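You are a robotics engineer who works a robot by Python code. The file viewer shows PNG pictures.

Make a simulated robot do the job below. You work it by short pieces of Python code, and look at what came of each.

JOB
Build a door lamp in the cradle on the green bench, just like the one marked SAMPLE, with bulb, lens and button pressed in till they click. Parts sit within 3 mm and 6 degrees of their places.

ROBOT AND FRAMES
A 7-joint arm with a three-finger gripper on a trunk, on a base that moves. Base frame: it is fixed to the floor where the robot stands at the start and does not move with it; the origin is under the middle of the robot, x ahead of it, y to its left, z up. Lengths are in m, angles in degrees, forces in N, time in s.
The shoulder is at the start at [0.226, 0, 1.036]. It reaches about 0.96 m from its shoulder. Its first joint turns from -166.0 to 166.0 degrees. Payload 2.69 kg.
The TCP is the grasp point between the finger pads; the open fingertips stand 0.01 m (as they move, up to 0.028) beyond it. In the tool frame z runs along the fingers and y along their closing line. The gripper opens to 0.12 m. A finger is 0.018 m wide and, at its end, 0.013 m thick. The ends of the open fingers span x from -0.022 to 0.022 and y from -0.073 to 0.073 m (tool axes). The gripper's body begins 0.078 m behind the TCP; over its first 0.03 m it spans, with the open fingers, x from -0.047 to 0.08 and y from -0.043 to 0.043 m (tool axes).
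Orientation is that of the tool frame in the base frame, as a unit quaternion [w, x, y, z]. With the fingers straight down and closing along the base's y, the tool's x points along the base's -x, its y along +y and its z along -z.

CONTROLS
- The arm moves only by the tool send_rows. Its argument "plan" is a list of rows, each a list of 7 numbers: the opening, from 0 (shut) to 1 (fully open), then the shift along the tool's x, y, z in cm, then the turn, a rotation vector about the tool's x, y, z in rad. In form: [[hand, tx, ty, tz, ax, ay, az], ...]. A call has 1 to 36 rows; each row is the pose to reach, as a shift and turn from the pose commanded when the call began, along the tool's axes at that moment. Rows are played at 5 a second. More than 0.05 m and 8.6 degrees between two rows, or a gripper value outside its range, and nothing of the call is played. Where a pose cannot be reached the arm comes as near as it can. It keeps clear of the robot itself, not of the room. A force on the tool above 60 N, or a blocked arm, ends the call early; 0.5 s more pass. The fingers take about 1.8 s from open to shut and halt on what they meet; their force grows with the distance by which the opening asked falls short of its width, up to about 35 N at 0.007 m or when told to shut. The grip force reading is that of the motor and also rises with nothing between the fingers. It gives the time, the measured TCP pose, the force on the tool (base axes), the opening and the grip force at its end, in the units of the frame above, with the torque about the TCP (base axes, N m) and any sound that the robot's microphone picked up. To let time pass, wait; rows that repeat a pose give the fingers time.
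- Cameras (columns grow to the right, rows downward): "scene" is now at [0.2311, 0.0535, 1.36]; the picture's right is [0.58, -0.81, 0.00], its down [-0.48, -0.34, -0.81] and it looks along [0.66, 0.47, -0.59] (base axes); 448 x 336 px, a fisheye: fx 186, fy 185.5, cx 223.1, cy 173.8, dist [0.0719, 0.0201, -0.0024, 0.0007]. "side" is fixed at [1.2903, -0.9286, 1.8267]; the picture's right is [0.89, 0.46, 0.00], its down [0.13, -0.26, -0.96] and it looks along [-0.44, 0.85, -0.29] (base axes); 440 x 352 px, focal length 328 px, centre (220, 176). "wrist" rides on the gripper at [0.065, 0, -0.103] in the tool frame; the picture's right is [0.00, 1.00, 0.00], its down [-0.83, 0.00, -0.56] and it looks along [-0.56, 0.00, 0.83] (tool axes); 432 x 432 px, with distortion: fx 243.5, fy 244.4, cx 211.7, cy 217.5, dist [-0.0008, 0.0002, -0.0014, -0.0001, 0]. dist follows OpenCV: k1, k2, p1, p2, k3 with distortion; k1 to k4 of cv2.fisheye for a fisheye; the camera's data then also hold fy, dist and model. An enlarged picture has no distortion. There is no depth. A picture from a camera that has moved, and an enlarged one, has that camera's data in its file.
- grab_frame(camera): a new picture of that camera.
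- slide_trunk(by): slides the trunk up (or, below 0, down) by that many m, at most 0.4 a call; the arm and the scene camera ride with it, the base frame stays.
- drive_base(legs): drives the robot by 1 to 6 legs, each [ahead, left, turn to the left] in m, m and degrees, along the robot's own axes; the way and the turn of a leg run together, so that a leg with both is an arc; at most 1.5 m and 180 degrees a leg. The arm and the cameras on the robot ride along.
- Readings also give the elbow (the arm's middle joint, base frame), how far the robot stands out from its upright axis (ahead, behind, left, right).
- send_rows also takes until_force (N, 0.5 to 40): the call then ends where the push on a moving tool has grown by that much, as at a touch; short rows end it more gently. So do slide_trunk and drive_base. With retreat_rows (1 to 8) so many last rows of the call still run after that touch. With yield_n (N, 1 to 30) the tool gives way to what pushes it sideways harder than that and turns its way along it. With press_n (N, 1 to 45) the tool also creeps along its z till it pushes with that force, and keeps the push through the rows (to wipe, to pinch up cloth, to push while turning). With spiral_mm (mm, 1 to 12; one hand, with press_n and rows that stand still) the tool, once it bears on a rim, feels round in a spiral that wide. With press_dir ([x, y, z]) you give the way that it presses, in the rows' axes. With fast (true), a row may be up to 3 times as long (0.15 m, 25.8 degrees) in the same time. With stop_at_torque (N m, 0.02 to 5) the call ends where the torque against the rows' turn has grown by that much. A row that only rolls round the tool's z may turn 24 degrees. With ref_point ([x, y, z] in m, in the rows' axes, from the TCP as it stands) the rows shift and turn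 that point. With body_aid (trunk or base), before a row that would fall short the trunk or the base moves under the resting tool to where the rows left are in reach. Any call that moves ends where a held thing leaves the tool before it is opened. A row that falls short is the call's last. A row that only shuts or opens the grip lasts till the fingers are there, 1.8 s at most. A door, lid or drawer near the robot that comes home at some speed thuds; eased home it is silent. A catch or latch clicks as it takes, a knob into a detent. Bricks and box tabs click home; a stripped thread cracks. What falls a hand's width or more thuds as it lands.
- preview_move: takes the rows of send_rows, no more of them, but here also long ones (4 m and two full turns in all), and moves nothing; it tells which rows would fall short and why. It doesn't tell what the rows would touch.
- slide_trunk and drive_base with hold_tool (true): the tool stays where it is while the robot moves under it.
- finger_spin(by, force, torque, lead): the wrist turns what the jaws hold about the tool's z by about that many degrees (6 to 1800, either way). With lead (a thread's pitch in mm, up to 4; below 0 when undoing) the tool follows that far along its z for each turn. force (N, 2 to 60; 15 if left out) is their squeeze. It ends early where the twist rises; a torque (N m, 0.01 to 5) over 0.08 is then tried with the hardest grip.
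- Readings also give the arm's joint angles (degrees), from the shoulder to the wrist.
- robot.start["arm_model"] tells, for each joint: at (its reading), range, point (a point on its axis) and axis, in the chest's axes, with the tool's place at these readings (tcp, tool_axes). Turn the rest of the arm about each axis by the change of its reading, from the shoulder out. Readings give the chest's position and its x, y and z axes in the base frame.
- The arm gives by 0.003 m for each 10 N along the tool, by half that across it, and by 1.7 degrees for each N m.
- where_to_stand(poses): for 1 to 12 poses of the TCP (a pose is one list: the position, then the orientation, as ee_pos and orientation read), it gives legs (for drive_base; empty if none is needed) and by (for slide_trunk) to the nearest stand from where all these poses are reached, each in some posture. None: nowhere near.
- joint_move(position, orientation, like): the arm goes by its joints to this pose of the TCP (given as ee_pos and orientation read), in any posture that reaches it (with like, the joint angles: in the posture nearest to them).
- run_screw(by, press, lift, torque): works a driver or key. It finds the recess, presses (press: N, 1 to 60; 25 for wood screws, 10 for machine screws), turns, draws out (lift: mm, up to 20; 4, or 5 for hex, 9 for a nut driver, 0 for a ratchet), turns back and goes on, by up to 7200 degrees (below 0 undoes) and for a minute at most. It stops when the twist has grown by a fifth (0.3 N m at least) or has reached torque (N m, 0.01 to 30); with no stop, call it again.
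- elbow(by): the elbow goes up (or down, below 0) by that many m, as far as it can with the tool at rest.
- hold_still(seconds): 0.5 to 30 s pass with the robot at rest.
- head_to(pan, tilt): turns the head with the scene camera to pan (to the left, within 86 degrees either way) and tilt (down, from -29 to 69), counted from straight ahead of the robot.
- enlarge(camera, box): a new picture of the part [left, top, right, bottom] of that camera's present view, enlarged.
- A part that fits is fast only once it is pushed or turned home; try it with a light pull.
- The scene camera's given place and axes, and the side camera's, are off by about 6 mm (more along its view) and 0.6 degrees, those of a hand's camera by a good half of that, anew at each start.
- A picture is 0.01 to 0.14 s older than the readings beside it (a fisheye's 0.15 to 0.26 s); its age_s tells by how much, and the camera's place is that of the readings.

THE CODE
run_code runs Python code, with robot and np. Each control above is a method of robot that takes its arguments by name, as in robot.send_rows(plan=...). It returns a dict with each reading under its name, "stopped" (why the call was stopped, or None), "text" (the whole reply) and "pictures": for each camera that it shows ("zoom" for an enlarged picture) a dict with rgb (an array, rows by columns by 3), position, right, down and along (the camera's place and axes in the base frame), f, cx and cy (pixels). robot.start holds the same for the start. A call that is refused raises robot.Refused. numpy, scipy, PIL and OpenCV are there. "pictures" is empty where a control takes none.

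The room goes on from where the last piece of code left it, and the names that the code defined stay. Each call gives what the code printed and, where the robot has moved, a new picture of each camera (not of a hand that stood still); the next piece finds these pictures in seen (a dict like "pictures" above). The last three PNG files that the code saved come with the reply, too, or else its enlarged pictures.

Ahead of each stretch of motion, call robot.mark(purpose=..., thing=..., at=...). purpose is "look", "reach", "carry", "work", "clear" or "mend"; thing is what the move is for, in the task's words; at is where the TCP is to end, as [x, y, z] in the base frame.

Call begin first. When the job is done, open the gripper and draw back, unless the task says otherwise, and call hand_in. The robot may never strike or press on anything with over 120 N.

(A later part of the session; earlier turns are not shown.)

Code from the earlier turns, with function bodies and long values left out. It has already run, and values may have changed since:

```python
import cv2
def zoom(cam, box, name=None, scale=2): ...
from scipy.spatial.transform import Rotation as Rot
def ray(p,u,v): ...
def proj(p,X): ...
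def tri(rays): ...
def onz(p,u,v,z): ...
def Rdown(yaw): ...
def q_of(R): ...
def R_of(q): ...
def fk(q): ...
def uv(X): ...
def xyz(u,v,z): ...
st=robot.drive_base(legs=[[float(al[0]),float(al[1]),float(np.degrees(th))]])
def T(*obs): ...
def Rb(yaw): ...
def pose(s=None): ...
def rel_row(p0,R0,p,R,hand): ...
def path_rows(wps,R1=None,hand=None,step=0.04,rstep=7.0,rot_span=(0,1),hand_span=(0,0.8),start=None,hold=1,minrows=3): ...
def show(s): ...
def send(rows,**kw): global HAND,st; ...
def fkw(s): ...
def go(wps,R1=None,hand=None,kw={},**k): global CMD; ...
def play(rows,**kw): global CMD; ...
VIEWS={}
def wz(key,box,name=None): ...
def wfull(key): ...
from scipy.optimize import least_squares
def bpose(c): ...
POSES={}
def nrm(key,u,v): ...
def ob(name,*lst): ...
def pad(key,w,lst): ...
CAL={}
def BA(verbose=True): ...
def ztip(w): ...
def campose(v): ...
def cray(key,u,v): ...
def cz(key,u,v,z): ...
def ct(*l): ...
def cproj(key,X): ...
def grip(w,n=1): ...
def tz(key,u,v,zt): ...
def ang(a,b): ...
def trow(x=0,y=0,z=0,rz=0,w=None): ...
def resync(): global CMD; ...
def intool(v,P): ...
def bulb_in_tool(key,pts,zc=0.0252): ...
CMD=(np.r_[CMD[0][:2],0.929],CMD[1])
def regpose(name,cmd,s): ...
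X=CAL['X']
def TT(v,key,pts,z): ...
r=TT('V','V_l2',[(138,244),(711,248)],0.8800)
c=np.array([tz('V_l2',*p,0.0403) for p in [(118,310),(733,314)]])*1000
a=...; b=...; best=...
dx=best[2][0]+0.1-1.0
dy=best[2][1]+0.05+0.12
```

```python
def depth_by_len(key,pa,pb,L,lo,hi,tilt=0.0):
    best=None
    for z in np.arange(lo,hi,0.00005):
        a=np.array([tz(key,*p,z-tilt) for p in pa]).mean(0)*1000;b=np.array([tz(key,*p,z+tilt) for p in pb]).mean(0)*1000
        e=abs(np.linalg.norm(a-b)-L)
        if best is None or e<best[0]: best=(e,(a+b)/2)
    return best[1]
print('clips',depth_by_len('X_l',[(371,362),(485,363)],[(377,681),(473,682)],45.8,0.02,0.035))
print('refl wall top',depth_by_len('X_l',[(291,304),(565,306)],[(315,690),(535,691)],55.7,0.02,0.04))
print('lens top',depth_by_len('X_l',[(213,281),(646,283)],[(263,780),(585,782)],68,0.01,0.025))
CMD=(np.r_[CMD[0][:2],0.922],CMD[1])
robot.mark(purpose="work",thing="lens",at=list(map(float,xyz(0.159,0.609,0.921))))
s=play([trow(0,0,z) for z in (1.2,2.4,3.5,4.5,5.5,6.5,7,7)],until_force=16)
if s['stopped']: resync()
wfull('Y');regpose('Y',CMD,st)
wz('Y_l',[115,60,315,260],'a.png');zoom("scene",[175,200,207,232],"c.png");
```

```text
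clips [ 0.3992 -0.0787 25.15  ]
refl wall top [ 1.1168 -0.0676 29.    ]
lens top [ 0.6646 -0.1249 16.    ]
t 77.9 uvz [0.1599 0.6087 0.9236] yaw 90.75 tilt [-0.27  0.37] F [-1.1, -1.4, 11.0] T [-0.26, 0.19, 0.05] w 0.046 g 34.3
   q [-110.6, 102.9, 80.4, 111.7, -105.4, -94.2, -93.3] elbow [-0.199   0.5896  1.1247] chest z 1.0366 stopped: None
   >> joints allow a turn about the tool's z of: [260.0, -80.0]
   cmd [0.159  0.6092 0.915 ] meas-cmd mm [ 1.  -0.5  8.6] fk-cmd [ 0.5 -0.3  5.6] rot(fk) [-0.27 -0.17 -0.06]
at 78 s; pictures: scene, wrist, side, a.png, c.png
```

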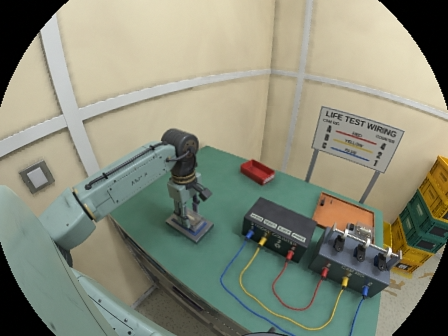

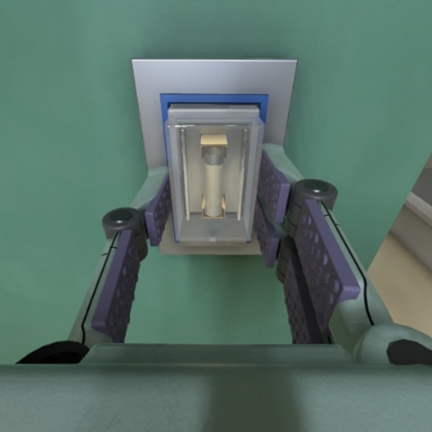

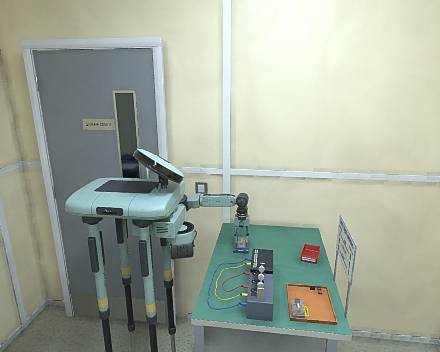

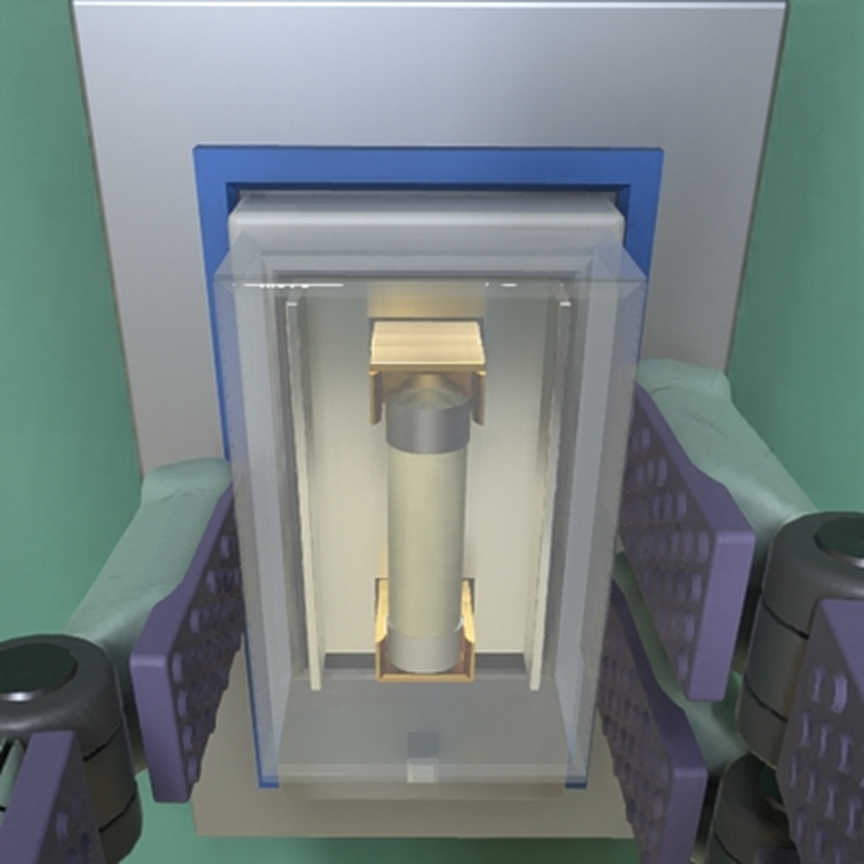

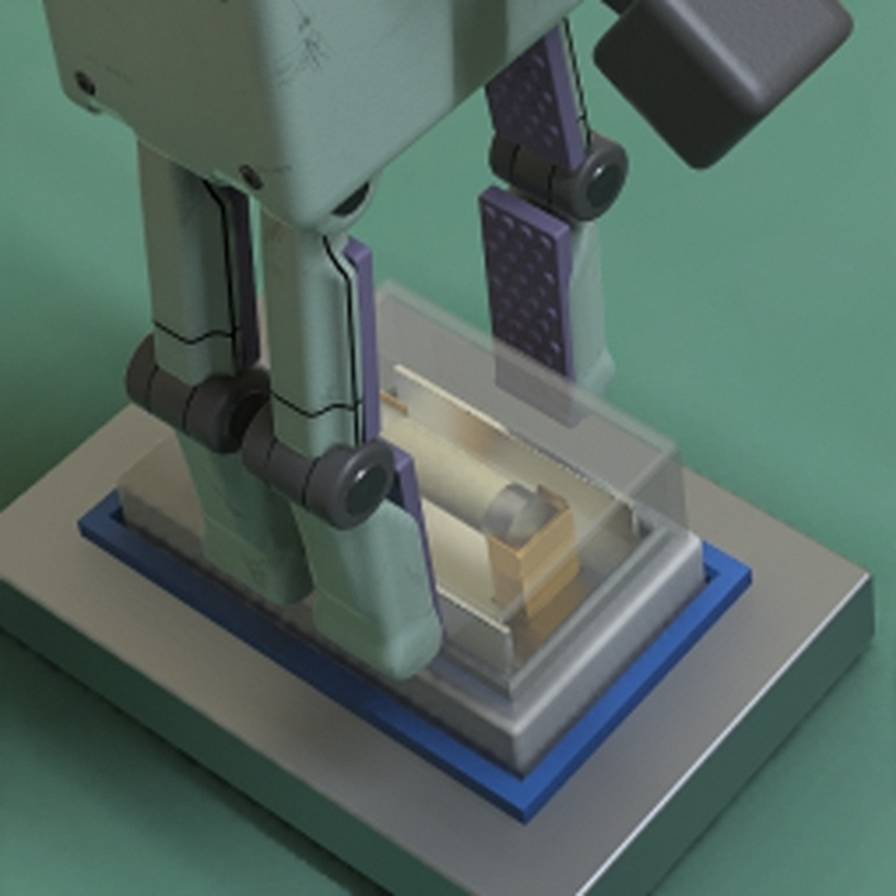

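```python
s=play([trow(0,0,z) for z in (-3,-6,-8,-8.7,-8.7)])
wfull('Y2');regpose('Y2',CMD,st);wz('Y2_l',[115,60,315,260],'a.png')
def shift(k1,k2,box):
    l,t,r,b=[int(v/2) for v in box]
    a=cv2.cvtColor(VIEWS[k1]['rgb'][t:b,l:r],cv2.COLOR_RGB2GRAY).astype(np.float32);c=cv2.cvtColor(VIEWS[k2]['rgb'][t:b,l:r],cv2.COLOR_RGB2GRAY).astype(np.float32)
    M=np.eye(2,3,dtype=np.float32);cc,M=cv2.findTransformECC(a,c,M,cv2.MOTION_TRANSLATION);return (M[:,2]*2).round(2),round(cc,3)
print('far clip',shift('Y_l','Y2_l',(350,590,500,710)),'cradle plate corner',shift('Y_l','Y2_l',(180,810,250,860)),'rim corner',shift('Y_l','Y2_l',(170,125,220,175)))
```

```text
t 79.5 uvz [0.1602 0.6094 0.9265] yaw 90.75 tilt [0.24 0.45] F [-0.8, -0.3, 2.1] T [-0.03, -0.01, -0.04] w 0.046 g 34.5
   q [-110.8, 103.0, 79.8, 111.8, -105.4, -94.3, -93.3] elbow [-0.1987  0.5909  1.1221] chest z 1.0365 stopped: None
   >> joints allow a turn about the tool's z of: [260.0, -80.0]
   cmd [0.159  0.6092 0.9237] meas-cmd mm [1.2 0.1 2.8] fk-cmd [0.6 0.1 1. ] rot(fk) [ 0.12 -0.48 -0.04]
Traceback (most recent call last):
  File "code57", line 8, in <module>
    print('far clip',shift('Y_l','Y2_l',(350,590,500,710)),'cradle plate corner',shift('Y_l','Y2_l',(180,810,250,860)),'rim corner',shift('Y_l','Y2_l',(170,125,220,175)))
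                                                                                 ~~~~~^^^^^^^^^^^^^^^^^^^^^^^^^^^^^^^^
  File "code57", line 7, in shift
    M=np.eye(2,3,dtype=np.float32);cc,M=cv2.findTransformECC(a,c,M,cv2.MOTION_TRANSLATION);return (M[:,2]*2).round(2),round(cc,3)
                                        ~~~~~~~~~~~~~~~~~~~~^^^^^^^^^^^^^^^^^^^^^^^^^^^^^^
cv2.error: OpenCV(4.12.0) /io/opencv/modules/video/src/ecc.cpp:589: error: (-7:Iterations do not converge) The algorithm stopped before its convergence. The correlation is going to be minimized. Images may be uncorrelated or non-overlapped in function 'findTransformECC'
at 80 s; pictures: scene, wrist, side, a.png
```

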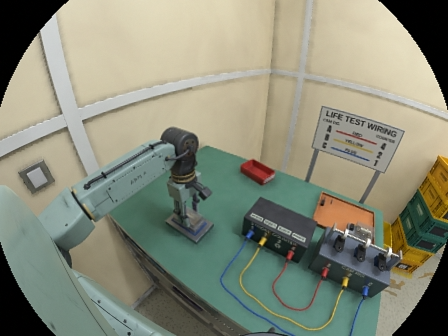

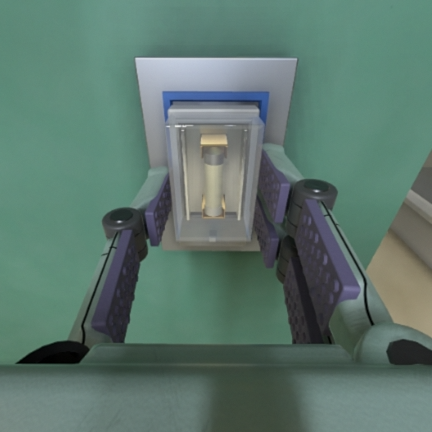

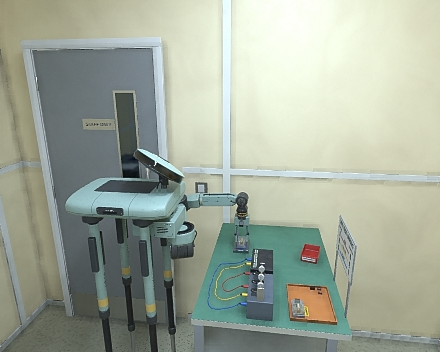

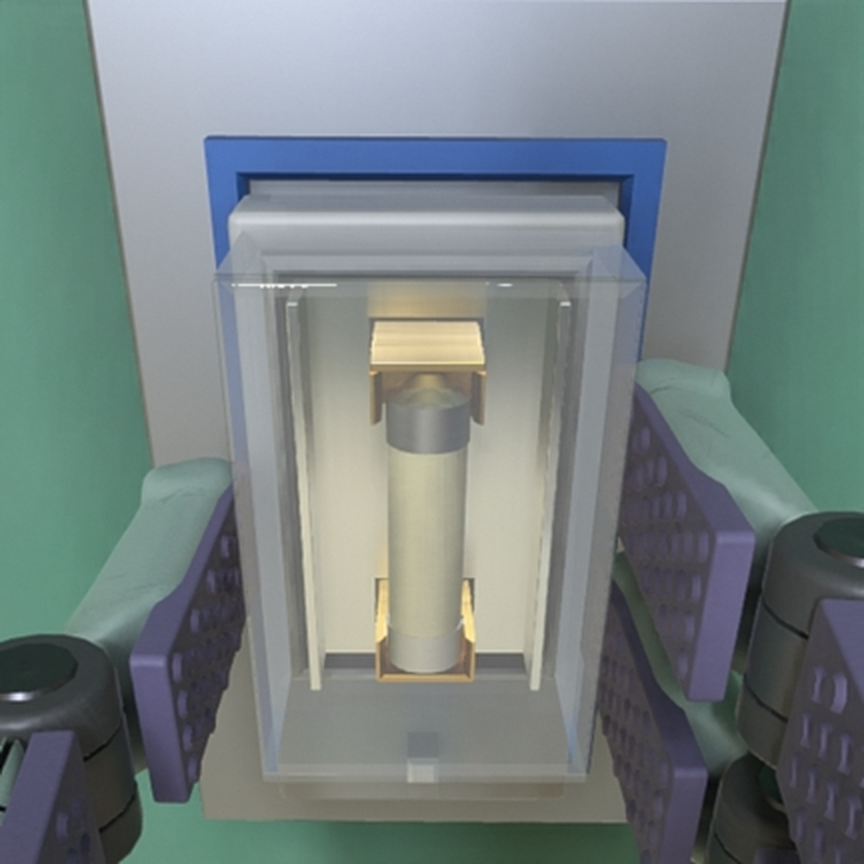

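```python
def cradle_off(key,near,farplate):
    # pose of cradle in tool frame (translation only) from rim corners and far plate edge
    def res(x):
        a=tz(key,*near[0],x[2]/1000)*1000;b=tz(key,*near[1],x[2]/1000)*1000;c=tz(key,*farplate,(x[2]+4.5)/1000)*1000
        return [a[0]-x[0],b[0]-x[0],a[1]-x[1]+30.5,b[1]-x[1]-30.5,c[0]-x[0]+123.4]
    return least_squares(res,[40,0,50]).x
o1=cradle_off('X_l',[(194,149),(664,152)],(196,831));o2=cradle_off('Y2_l',[(204,141),(667,143)],(204,819));o3=cradle_off('Y_l',[(193,150),(664,152)],(195,835));print(o1,o3,o2)
d=o2-o3;print(d)
s=play([trow(d[0],d[1]*0.85,z) for z in (0.3,1.3,2.3,3.2,4,4.5,4.5)],until_force=4)
resync()
wfull('Y3');regpose('Y3',CMD,st);wz('Y3_l',[115,60,315,260],'a.png');zoom("scene",[175,200,207,232],"c.png");
```

```text
[42.4838  0.0427 53.0664] [42.5297 -0.0386 51.9338] [43.1323  0.9112 55.9308]
[0.6025 0.9498 3.997 ]
t 81.2 uvz [0.16   0.6077 0.9241] yaw 90.75 tilt [0.24 0.45] F [-0.2, -0.5, -1.4] T [0.01, 0.0, 0.0] w 0.046 g 34.0
   q [-111.0, 102.7, 79.9, 112.2, -105.1, -94.2, -93.5] elbow [-0.2009  0.5886  1.1252] chest z 1.0365 stopped: stopped in row 6: the force on the tool changed by as much as was asked; the commanded pose now lies on the row's line, as far along as the tool got
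   >> joints allow a turn about the tool's z of: [260.0, -80.0]
   >> stopped in row 6: the force on the tool changed by as much as was asked; the commanded pose now lies on the row's line, as far along as the tool got
   cmd [0.1582 0.6086 0.9192] meas-cmd mm [ 1.8 -1.   4.9] fk-cmd [0.3 0.  3. ] rot(fk) [ 0.15 -0.5  -0.1 ]
resync [0.1582 0.6086 0.9231]
at 81 s; pictures: scene, wrist, side, a.png, c.png
```

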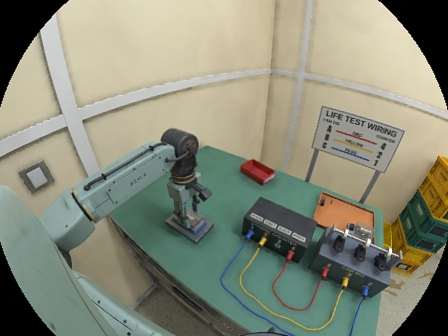

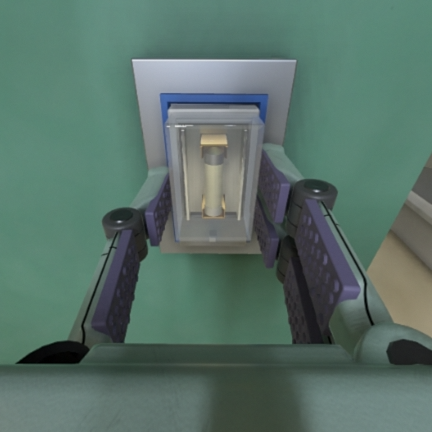

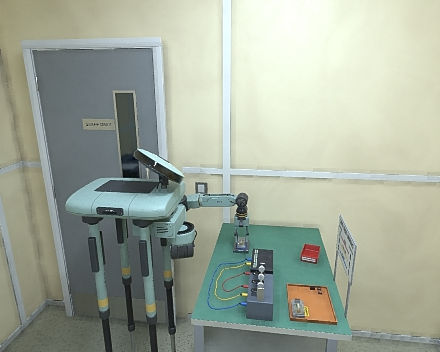

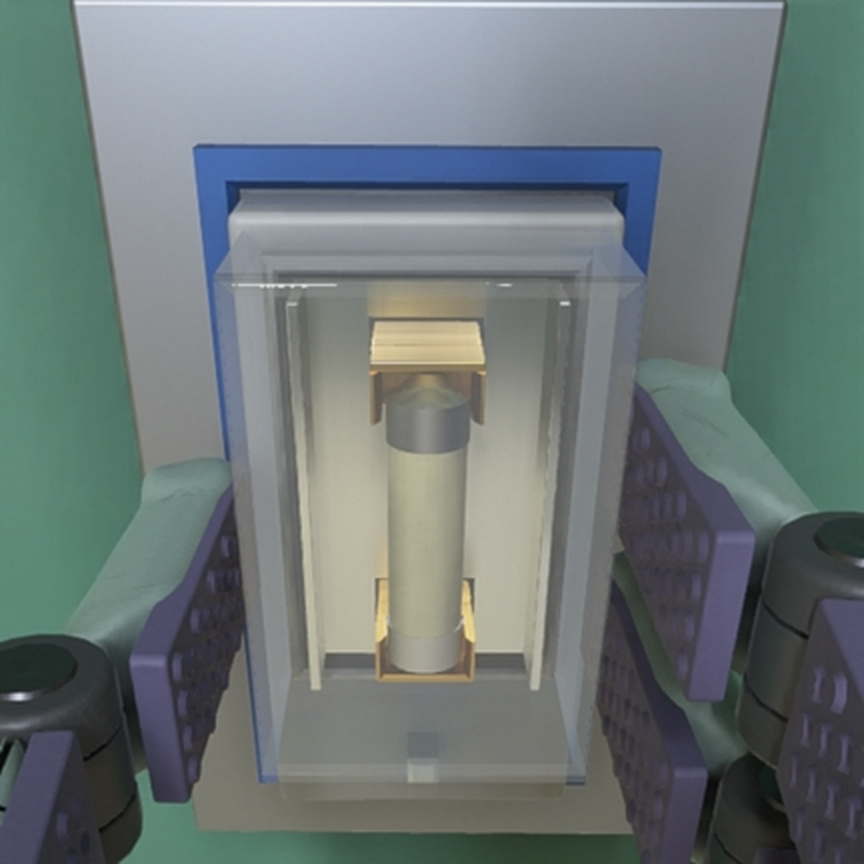

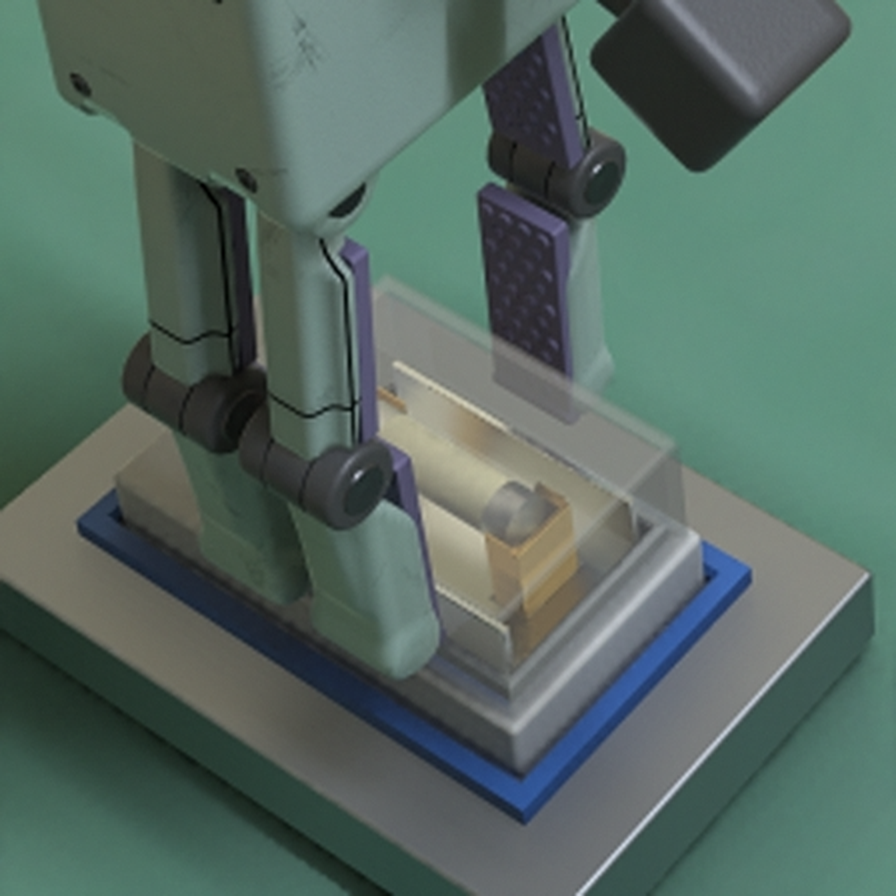

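```python
def height(key,b,t,z0):
    B=cz(key,*b,z0);o,d=cray(key,*t);k=np.dot((B-o)[:2],d[:2])/np.dot(d[:2],d[:2]);return B,((o+k*d)[2]-z0)*1000
zf=X['s1'][2]
print('stray',height('H_but',(692,576),(803,584),zf),height('H_but',(657,645),(768,657),zf))
print('button',height('H_but',(250,305),(380,297),zf),height('H_but',(155,579),(272,590),zf),'rim',X['t_nli'][2]-zf)
CMD=(np.r_[CMD[0][:2],0.9222],CMD[1]*Rot.from_rotvec(np.radians([0.17,-0.45,-0.1])))
robot.mark(purpose="clear",thing="lens",at=list(map(float,xyz(0.159,0.608,0.96))))
grip(0.060)
wfull('Y4');regpose('Y4',CMD,st);wz('Y4_l',[115,60,315,260])
BT=np.array([0.5242,0.2557]);a_=np.radians(93.7);g=BT+0.0105*np.array([np.cos(a_),np.sin(a_)])
robot.mark(purpose="reach",thing="button",at=list(map(float,xyz(*g,0.8925))))
p=uv(CMD[0])
wp=[xyz(p[0]+0.001,p[1]-0.001,0.96),xyz(0.195,0.585,1.0),xyz(0.29,0.52,1.02),xyz(0.42,0.39,1.01),xyz(0.505,0.29,0.96),xyz(*g,0.908)]
rows=path_rows(wp,Rb(93.7),hand=0.031/0.12,start=CMD,rot_span=(0.1,0.9),hand_span=(0.3,0.7));print(len(rows),robot.preview_move(plan=rows)['text'])
play(rows)
wfull('a');regpose('a',CMD,st)
wz('a_b',[135,80,285,230],'a.png');zoom("side",[290,255,340,305],"b.png");zoom("scene",[175,200,207,232],"c.png");
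```

```text
stray (array([0.546 , 0.2537, 0.8541]), np.float64(10.320317262302314)) (array([0.546 , 0.25  , 0.8541]), np.float64(10.643561602153518))
button (array([0.5125, 0.2617, 0.8541]), np.float64(14.923468070798807)) (array([0.5133, 0.2479, 0.8541]), np.float64(15.127544696013961)) rim 0.009057362822441517
t 81.7 uvz [0.16   0.6077 0.9242] yaw 90.75 tilt [0.24 0.45] F [0.5, -0.4, 0.7] T [-0.03, 0.01, 0.01] w 0.0599 g 0.0
   q [-111.0, 102.7, 79.9, 112.2, -105.1, -94.2, -93.5] elbow [-0.2009  0.5886  1.1252] chest z 1.0366 stopped: None
   >> mean force: [0.1, 0.13, -0.49]
   >> joints allow a turn about the tool's z of: [260.0, -80.0]
   cmd [0.1582 0.6086 0.9222] meas-cmd mm [ 1.8 -1.   2. ] fk-cmd [ 0.3  0.  -0. ] rot(fk) [-0.02 -0.05  0.  ]
21 every row is in reach
t 86.1 uvz [0.525  0.266  0.9092] yaw 93.71 tilt [ 0.16 -0.02] F [-0.1, 0.0, 0.6] T [0.0, 0.02, 0.01] w 0.0309 g 0.0
   q [-35.0, 104.9, 95.0, 66.6, -105.6, -91.4, -124.7] elbow [0.1995 0.4223 1.1278] chest z 1.036 stopped: None
   >> joints allow a turn about the tool's z of: [290.0, -50.0]
   cmd [0.5235 0.2662 0.908 ] meas-cmd mm [ 1.5 -0.2  1.2] fk-cmd [-0.4  0.6  0.5] rot(fk) [ 0.04 -0.02  0.06]
at 86 s; pictures: scene, wrist, side, a.png, b.png, c.png
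```

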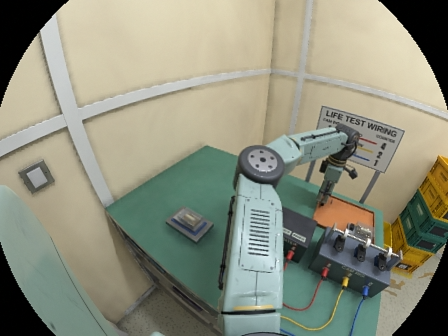

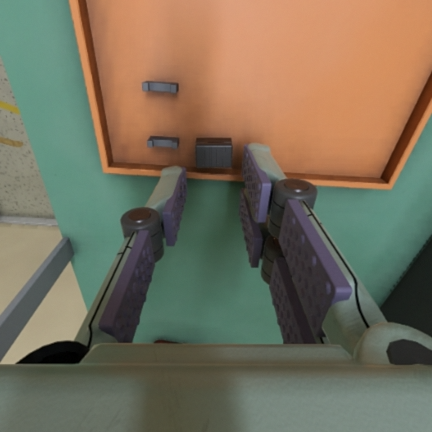

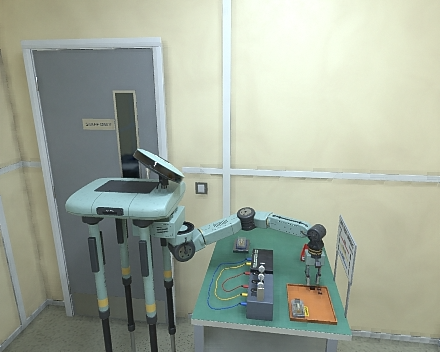

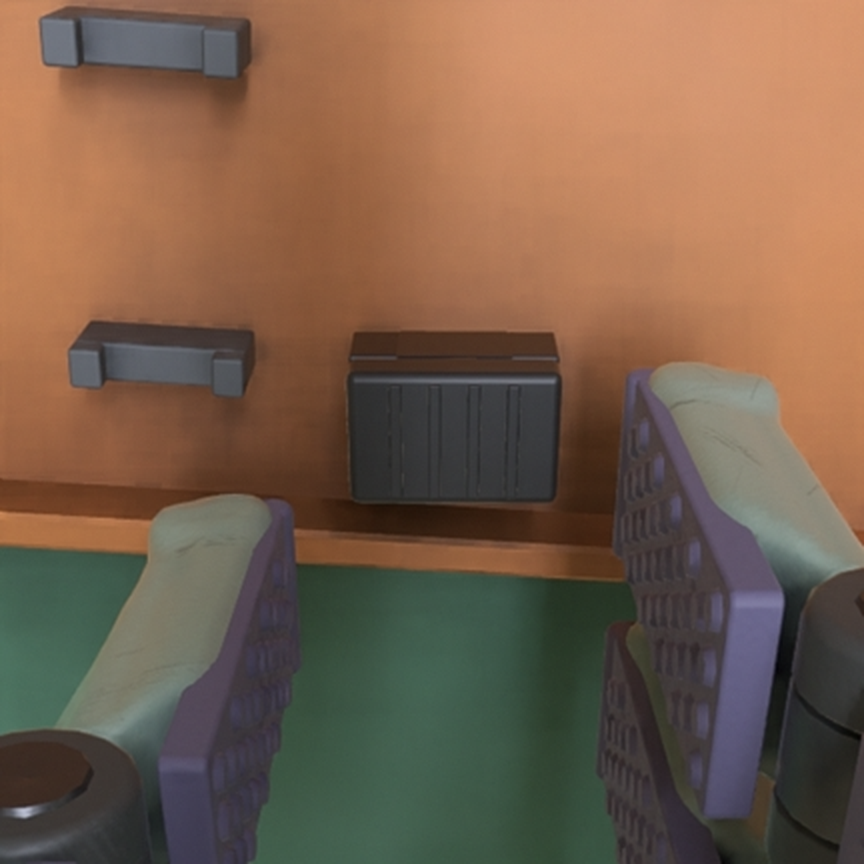

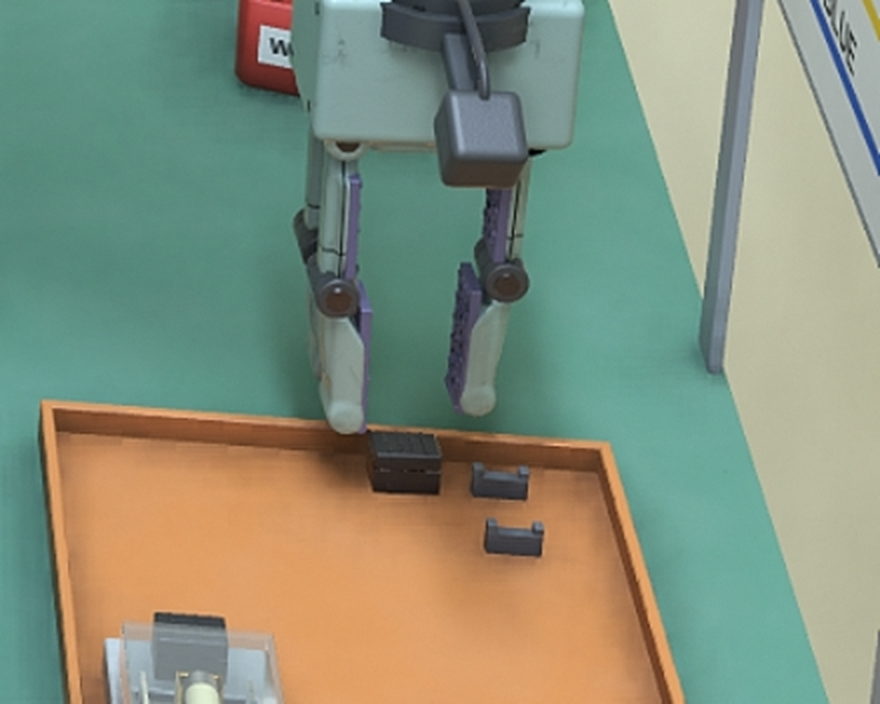

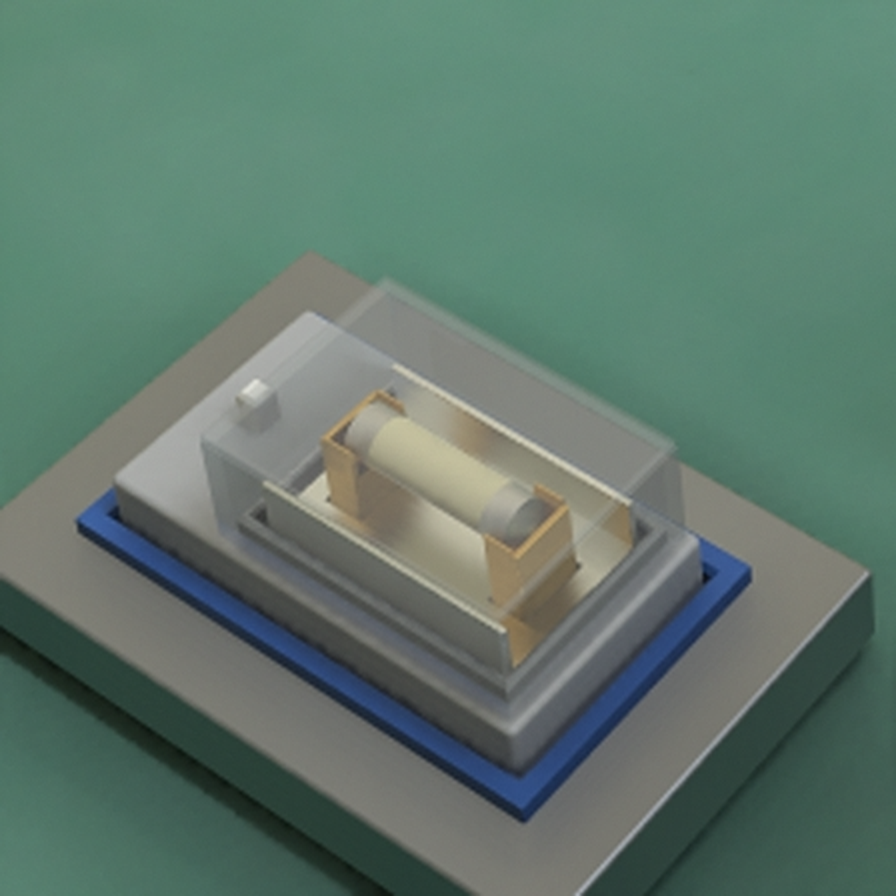

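```python
wz('a_t',[90,30,410,350],'c.png')
ob('butB',('a_b',354,333));ob('butB2',('a_b',555,334),('H_but',155,579));ob('blk1',('a_b',255,331),('H_but',657,645))
pad('a_b',0.031,[((628,373),.022,1,0),((613,549),.004,1,0),((607,627),-.004,1,0),((597,773),-.022,1,0),((293,505),.009,-1,0),((302,665),-.009,-1,0)])
BA(False);X=CAL['X'];zf=X['s1'][2]
print(intool('a',X['butB']),intool('a',X['butB2']),'rim z',intool('a',(X['t_nli']+X['t_fli'])/2))
for h in (0.014,0.015):
    c=TT('a','a_b',[(347,374),(562,375),(557,503),(350,502)],zf+h);print(c,c.mean(0),ang(c[0],c[1])-90)
```

```text
tc [ 0.0619 -0.0012 -0.0995] +- [0.0003 0.0002 0.0007] drot [-0.1991 -0.0651 -0.1093] +- [0.0913 0.0959 0.0823] rms 0.4377201633650303
zt {'A': 0.0198, 'B': 0.0259, 'C': 0.0266, 'H': 0.0282, 'O': 0.0279, 'Z': 0.0099, 'a': 0.0286} [0.0457 0.0002 0.0019]
A [-0.06  0.39  0.03] [-0.    0.02 -0.03]
B [ 0.19  0.   -0.25] [ 0.03 -0.03  0.02]
C [ 0.21 -0.32 -0.2 ] [ 0.01 -0.02  0.  ]
E [-0.19  0.08  0.02] [-0.02 -0.01  0.01]
F [ 0.23  0.05 -0.04] [ 0.01 -0.   -0.01]
G [0.23 0.06 0.04] [ 0.01  0.   -0.01]
G2 [-0.17 -0.25  0.34] [ 0.   -0.02  0.02]
H [-0.1   0.14  0.13] [-0.02  0.02  0.01]
I0 [ 0.1  -0.47  0.23] [-0.   -0.01 -0.01]
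J [0.13 0.02 0.02] [-0.    0.   -0.01]
K [0.26 0.08 0.08] [-0.01  0.02  0.  ]
N [-0.25  0.11 -0.04] [-0.    0.01 -0.02]
O [-0.03  0.16  0.12] [ 0.   -0.02  0.03]
Q [-0.01 -0.09  0.07] [ 0. -0. -0.]
T [-0.09 -0.13 -0.11] [ 0.    0.   -0.02]
V [-0.22 -0.06 -0.57] [-0.02  0.05  0.03]
Z [-0.01 -0.01 -0.02] [-0.    0.01  0.01]
a [-0.19  0.2   0.06] [-0.01 -0.01 -0.01]
[ 17.9239 -10.8207  54.6643] [17.9114 11.0655 55.0612] rim z [-3.3924 24.338  45.4641]
[[ 17.8889 -10.8115  40.6241]
 [ 17.8981  10.7851  40.592 ]
 [  4.2751  10.9653  40.5937]
 [  4.2683 -10.9508  40.6262]] [11.0826 -0.003  40.609 ] -0.024395444590751936
[[ 18.2032 -10.7432  39.624 ]
 [ 18.2123  10.6993  39.5921]
 [  4.6865  10.8781  39.5937]
 [  4.6798 -10.8816  39.6261]] [11.4455 -0.0118 39.609 ] -0.02439544459080878
at 86 s; pictures: c.png
```

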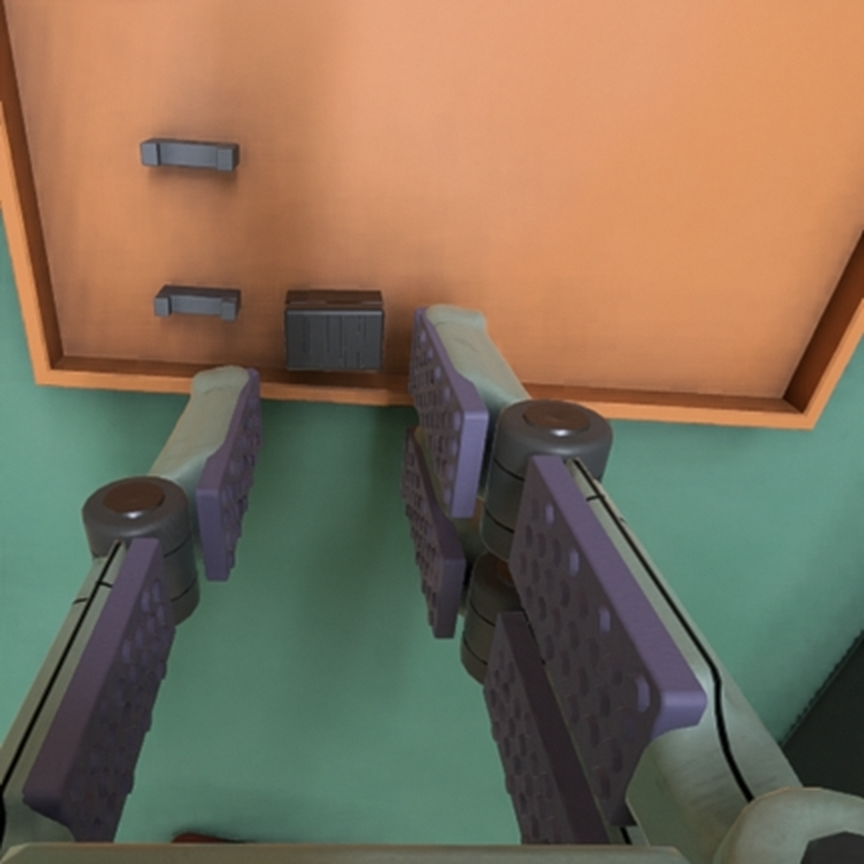

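```python
s=play([trow(0.6,0,z) for z in (3,7.5,11.5,14,15.5,16.2,16.2)],until_force=3)
if s['stopped']: resync()
wfull('b0');regpose('b0',CMD,st);wz('b0_b',[135,90,285,240],'a.png')
if st['ee_pos'][2]<0.8955:
    grip(0.0145)
    wfull('b');regpose('b',CMD,st);wz('b_b',[175,125,255,205],'b.png')
zoom("side",[298,268,330,296],"c.png");
```

```text
t 87.7 uvz [0.5241 0.2635 0.8958] yaw 93.71 tilt [ 0.16 -0.02] F [0.4, 0.5, 1.2] T [-0.05, 0.01, -0.03] w 0.0309 g 0.0
   q [-35.1, 103.6, 95.3, 67.3, -104.5, -90.3, -125.2] elbow [0.2014 0.4248 1.1217] chest z 1.0361 stopped: None
   >> joints allow a turn about the tool's z of: [290.0, -50.0]
   cmd [0.5236 0.2656 0.8918] meas-cmd mm [ 0.6 -2.1  4. ] fk-cmd [ 0.4 -0.   1.8] rot(fk) [0.17 0.03 0.05]
at 88 s; pictures: scene, wrist, side, a.png, c.png
```

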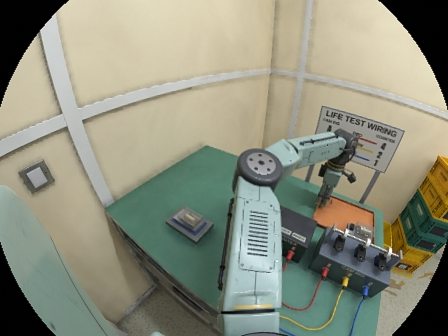

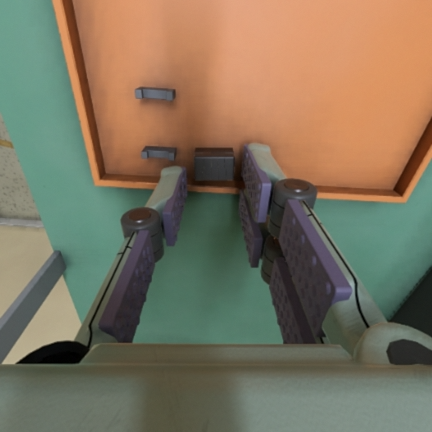

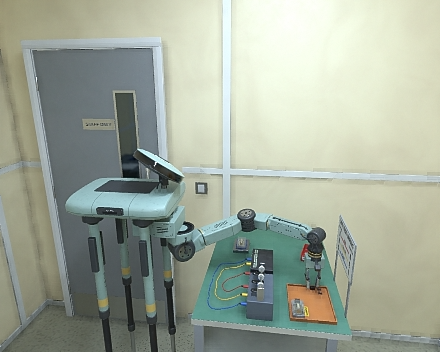

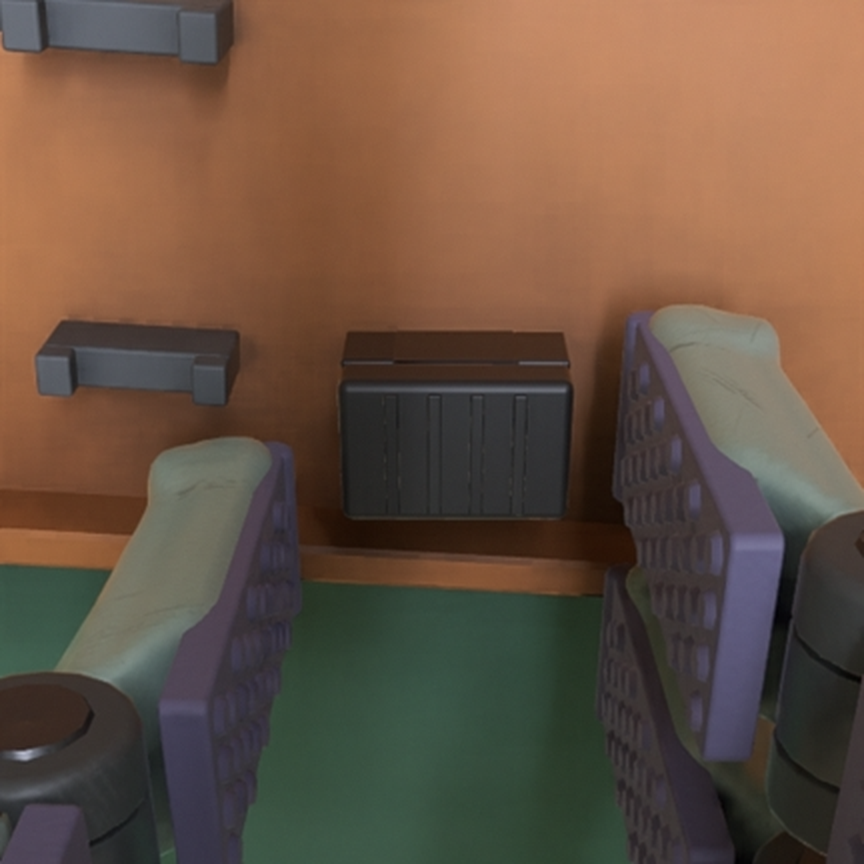

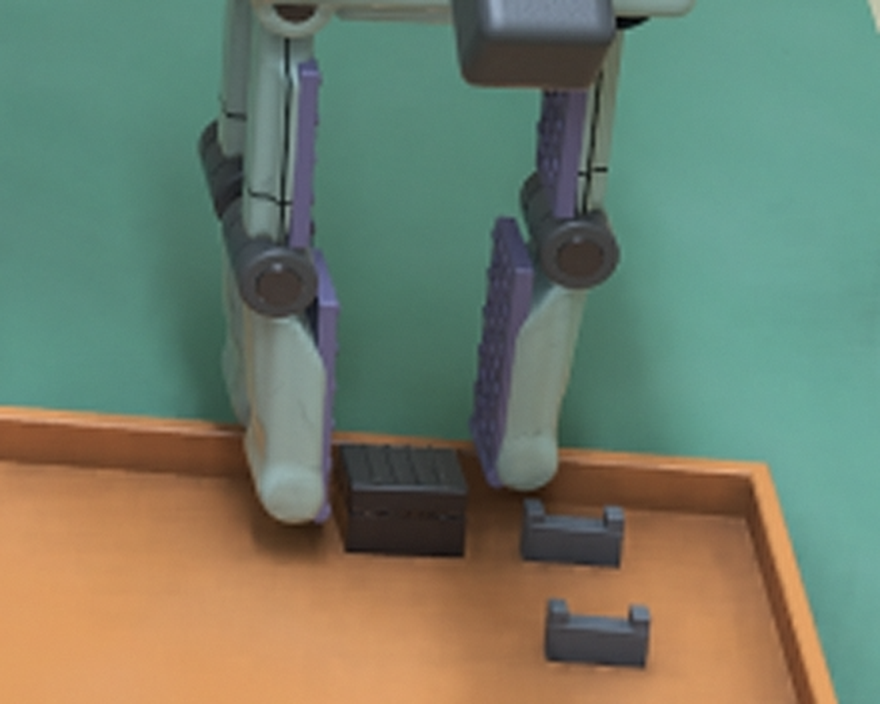

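```python
play([trow(0,0,-0.6,w=0.0145)]*4)
wfull('b');regpose('b',CMD,st);wz('b_b',[175,125,255,205],'b.png');wz('b_t',[90,30,410,350],'a.png')
zoom("side",[298,268,330,296],"c.png");
```

```text
t 89.3 uvz [0.5241 0.2636 0.8957] yaw 93.71 tilt [ 0.16 -0.02] F [-0.1, -0.4, -0.9] T [0.0, 0.02, 0.03] w 0.0219 g 33.9
   q [-35.1, 103.6, 95.3, 67.3, -104.5, -90.3, -125.2] elbow [0.2014 0.4248 1.1217] chest z 1.036 stopped: None
   >> mean force: [-0.52, -0.03, -0.25]
   >> joints allow a turn about the tool's z of: [290.0, -50.0]
   cmd [0.5236 0.2656 0.8924] meas-cmd mm [ 0.5 -2.   3.3] fk-cmd [ 0.4 -0.   1.2] rot(fk) [0.17 0.03 0.05]
at 89 s; pictures: scene, wrist, side, b.png, a.png, c.png
```

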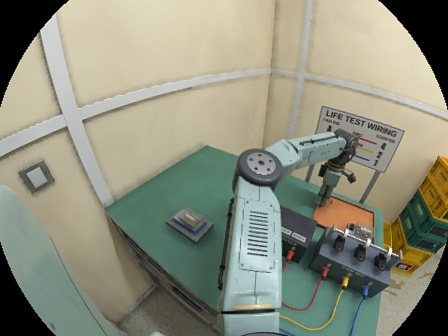

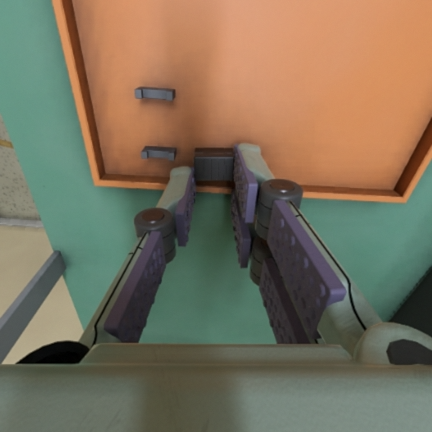

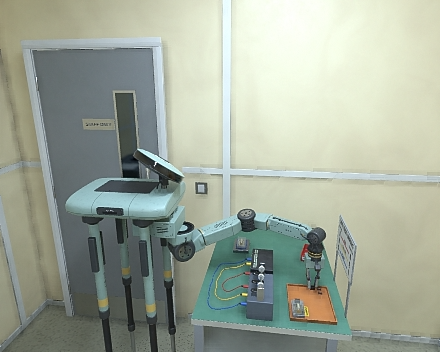

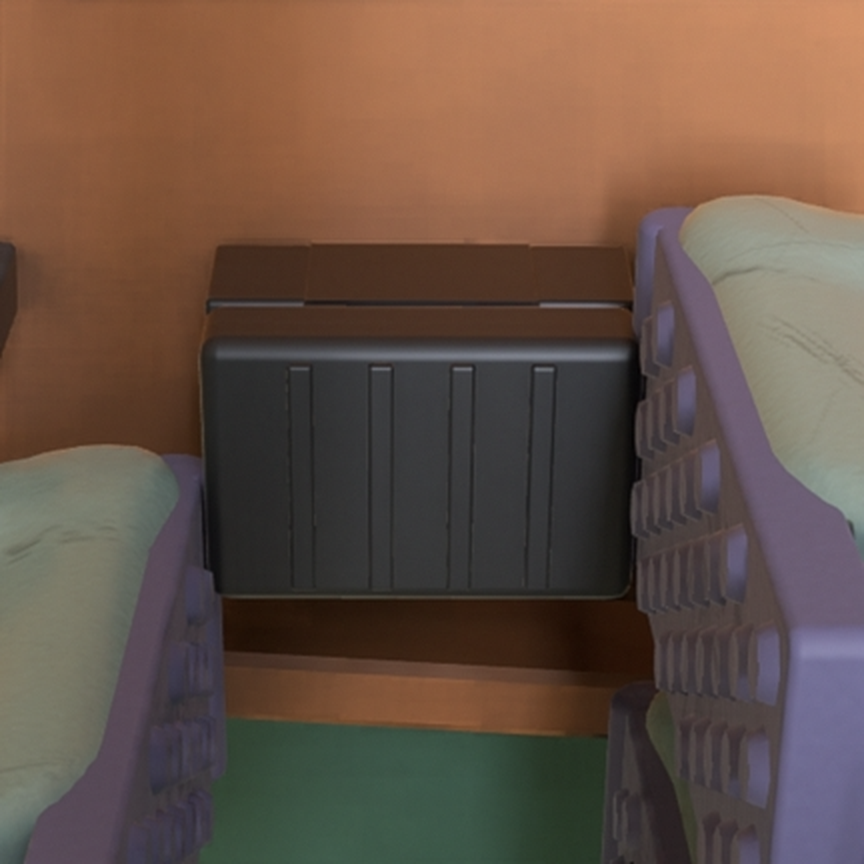

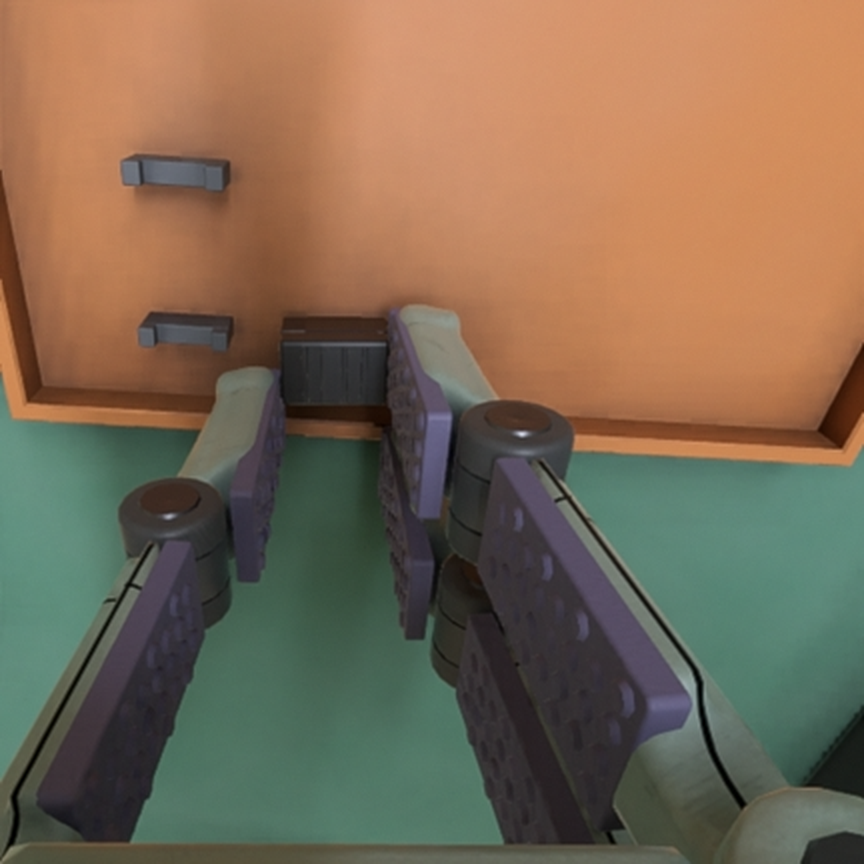

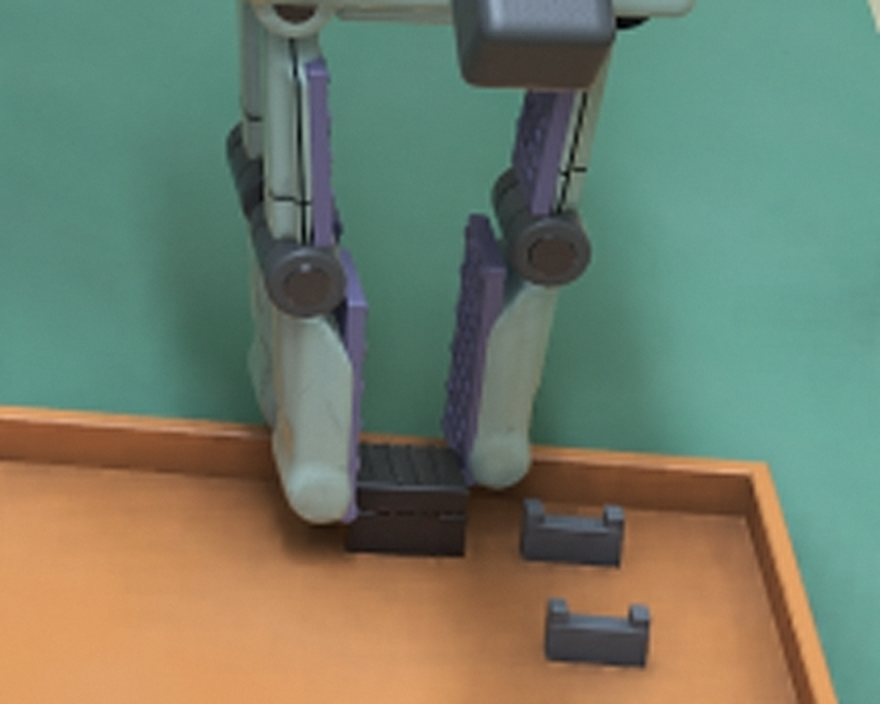

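```python
robot.mark(purpose="carry",thing="button",at=list(map(float,xyz(0.1584,0.6655,0.922))))
p=uv(CMD[0])
wp=[xyz(p[0]-0.001,p[1],0.925),xyz(0.495,0.30,0.975),xyz(0.41,0.41,1.022),xyz(0.27,0.56,1.022),xyz(0.18,0.648,0.988),xyz(0.1582,0.6657,0.94)]
rows=path_rows(wp,Rb(90.55),start=CMD,rot_span=(0.1,0.9),step=0.035);print(len(rows),robot.preview_move(plan=rows)['text'])
play(rows)
wfull('c');regpose('c',CMD,st)
wz('c_b',[175,125,255,205],'a.png');wz('c_t',[105,0,325,220],'b.png');zoom("scene",[170,195,202,227],"c.png");
```

```text
24 every row is in reach
t 94.5 uvz [0.1589 0.6643 0.9401] yaw 90.91 tilt [-0.16  0.03] F [0.5, 0.3, 0.4] T [-0.01, 0.05, -0.03] w 0.0219 g 34.4
   q [-109.1, 101.7, 79.1, 101.2, -103.6, -98.4, -85.0] elbow [-0.1894  0.5915  1.1191] chest z 1.037 stopped: None
   >> joints allow a turn about the tool's z of: [250.0, -90.0]
   cmd [0.1582 0.6657 0.94  ] meas-cmd mm [ 0.7 -1.4  0.1] fk-cmd [-0.2 -0.3 -0.6] rot(fk) [-0.24 -0.11 -0.34]
at 95 s; pictures: scene, wrist, side, a.png, b.png, c.png
```

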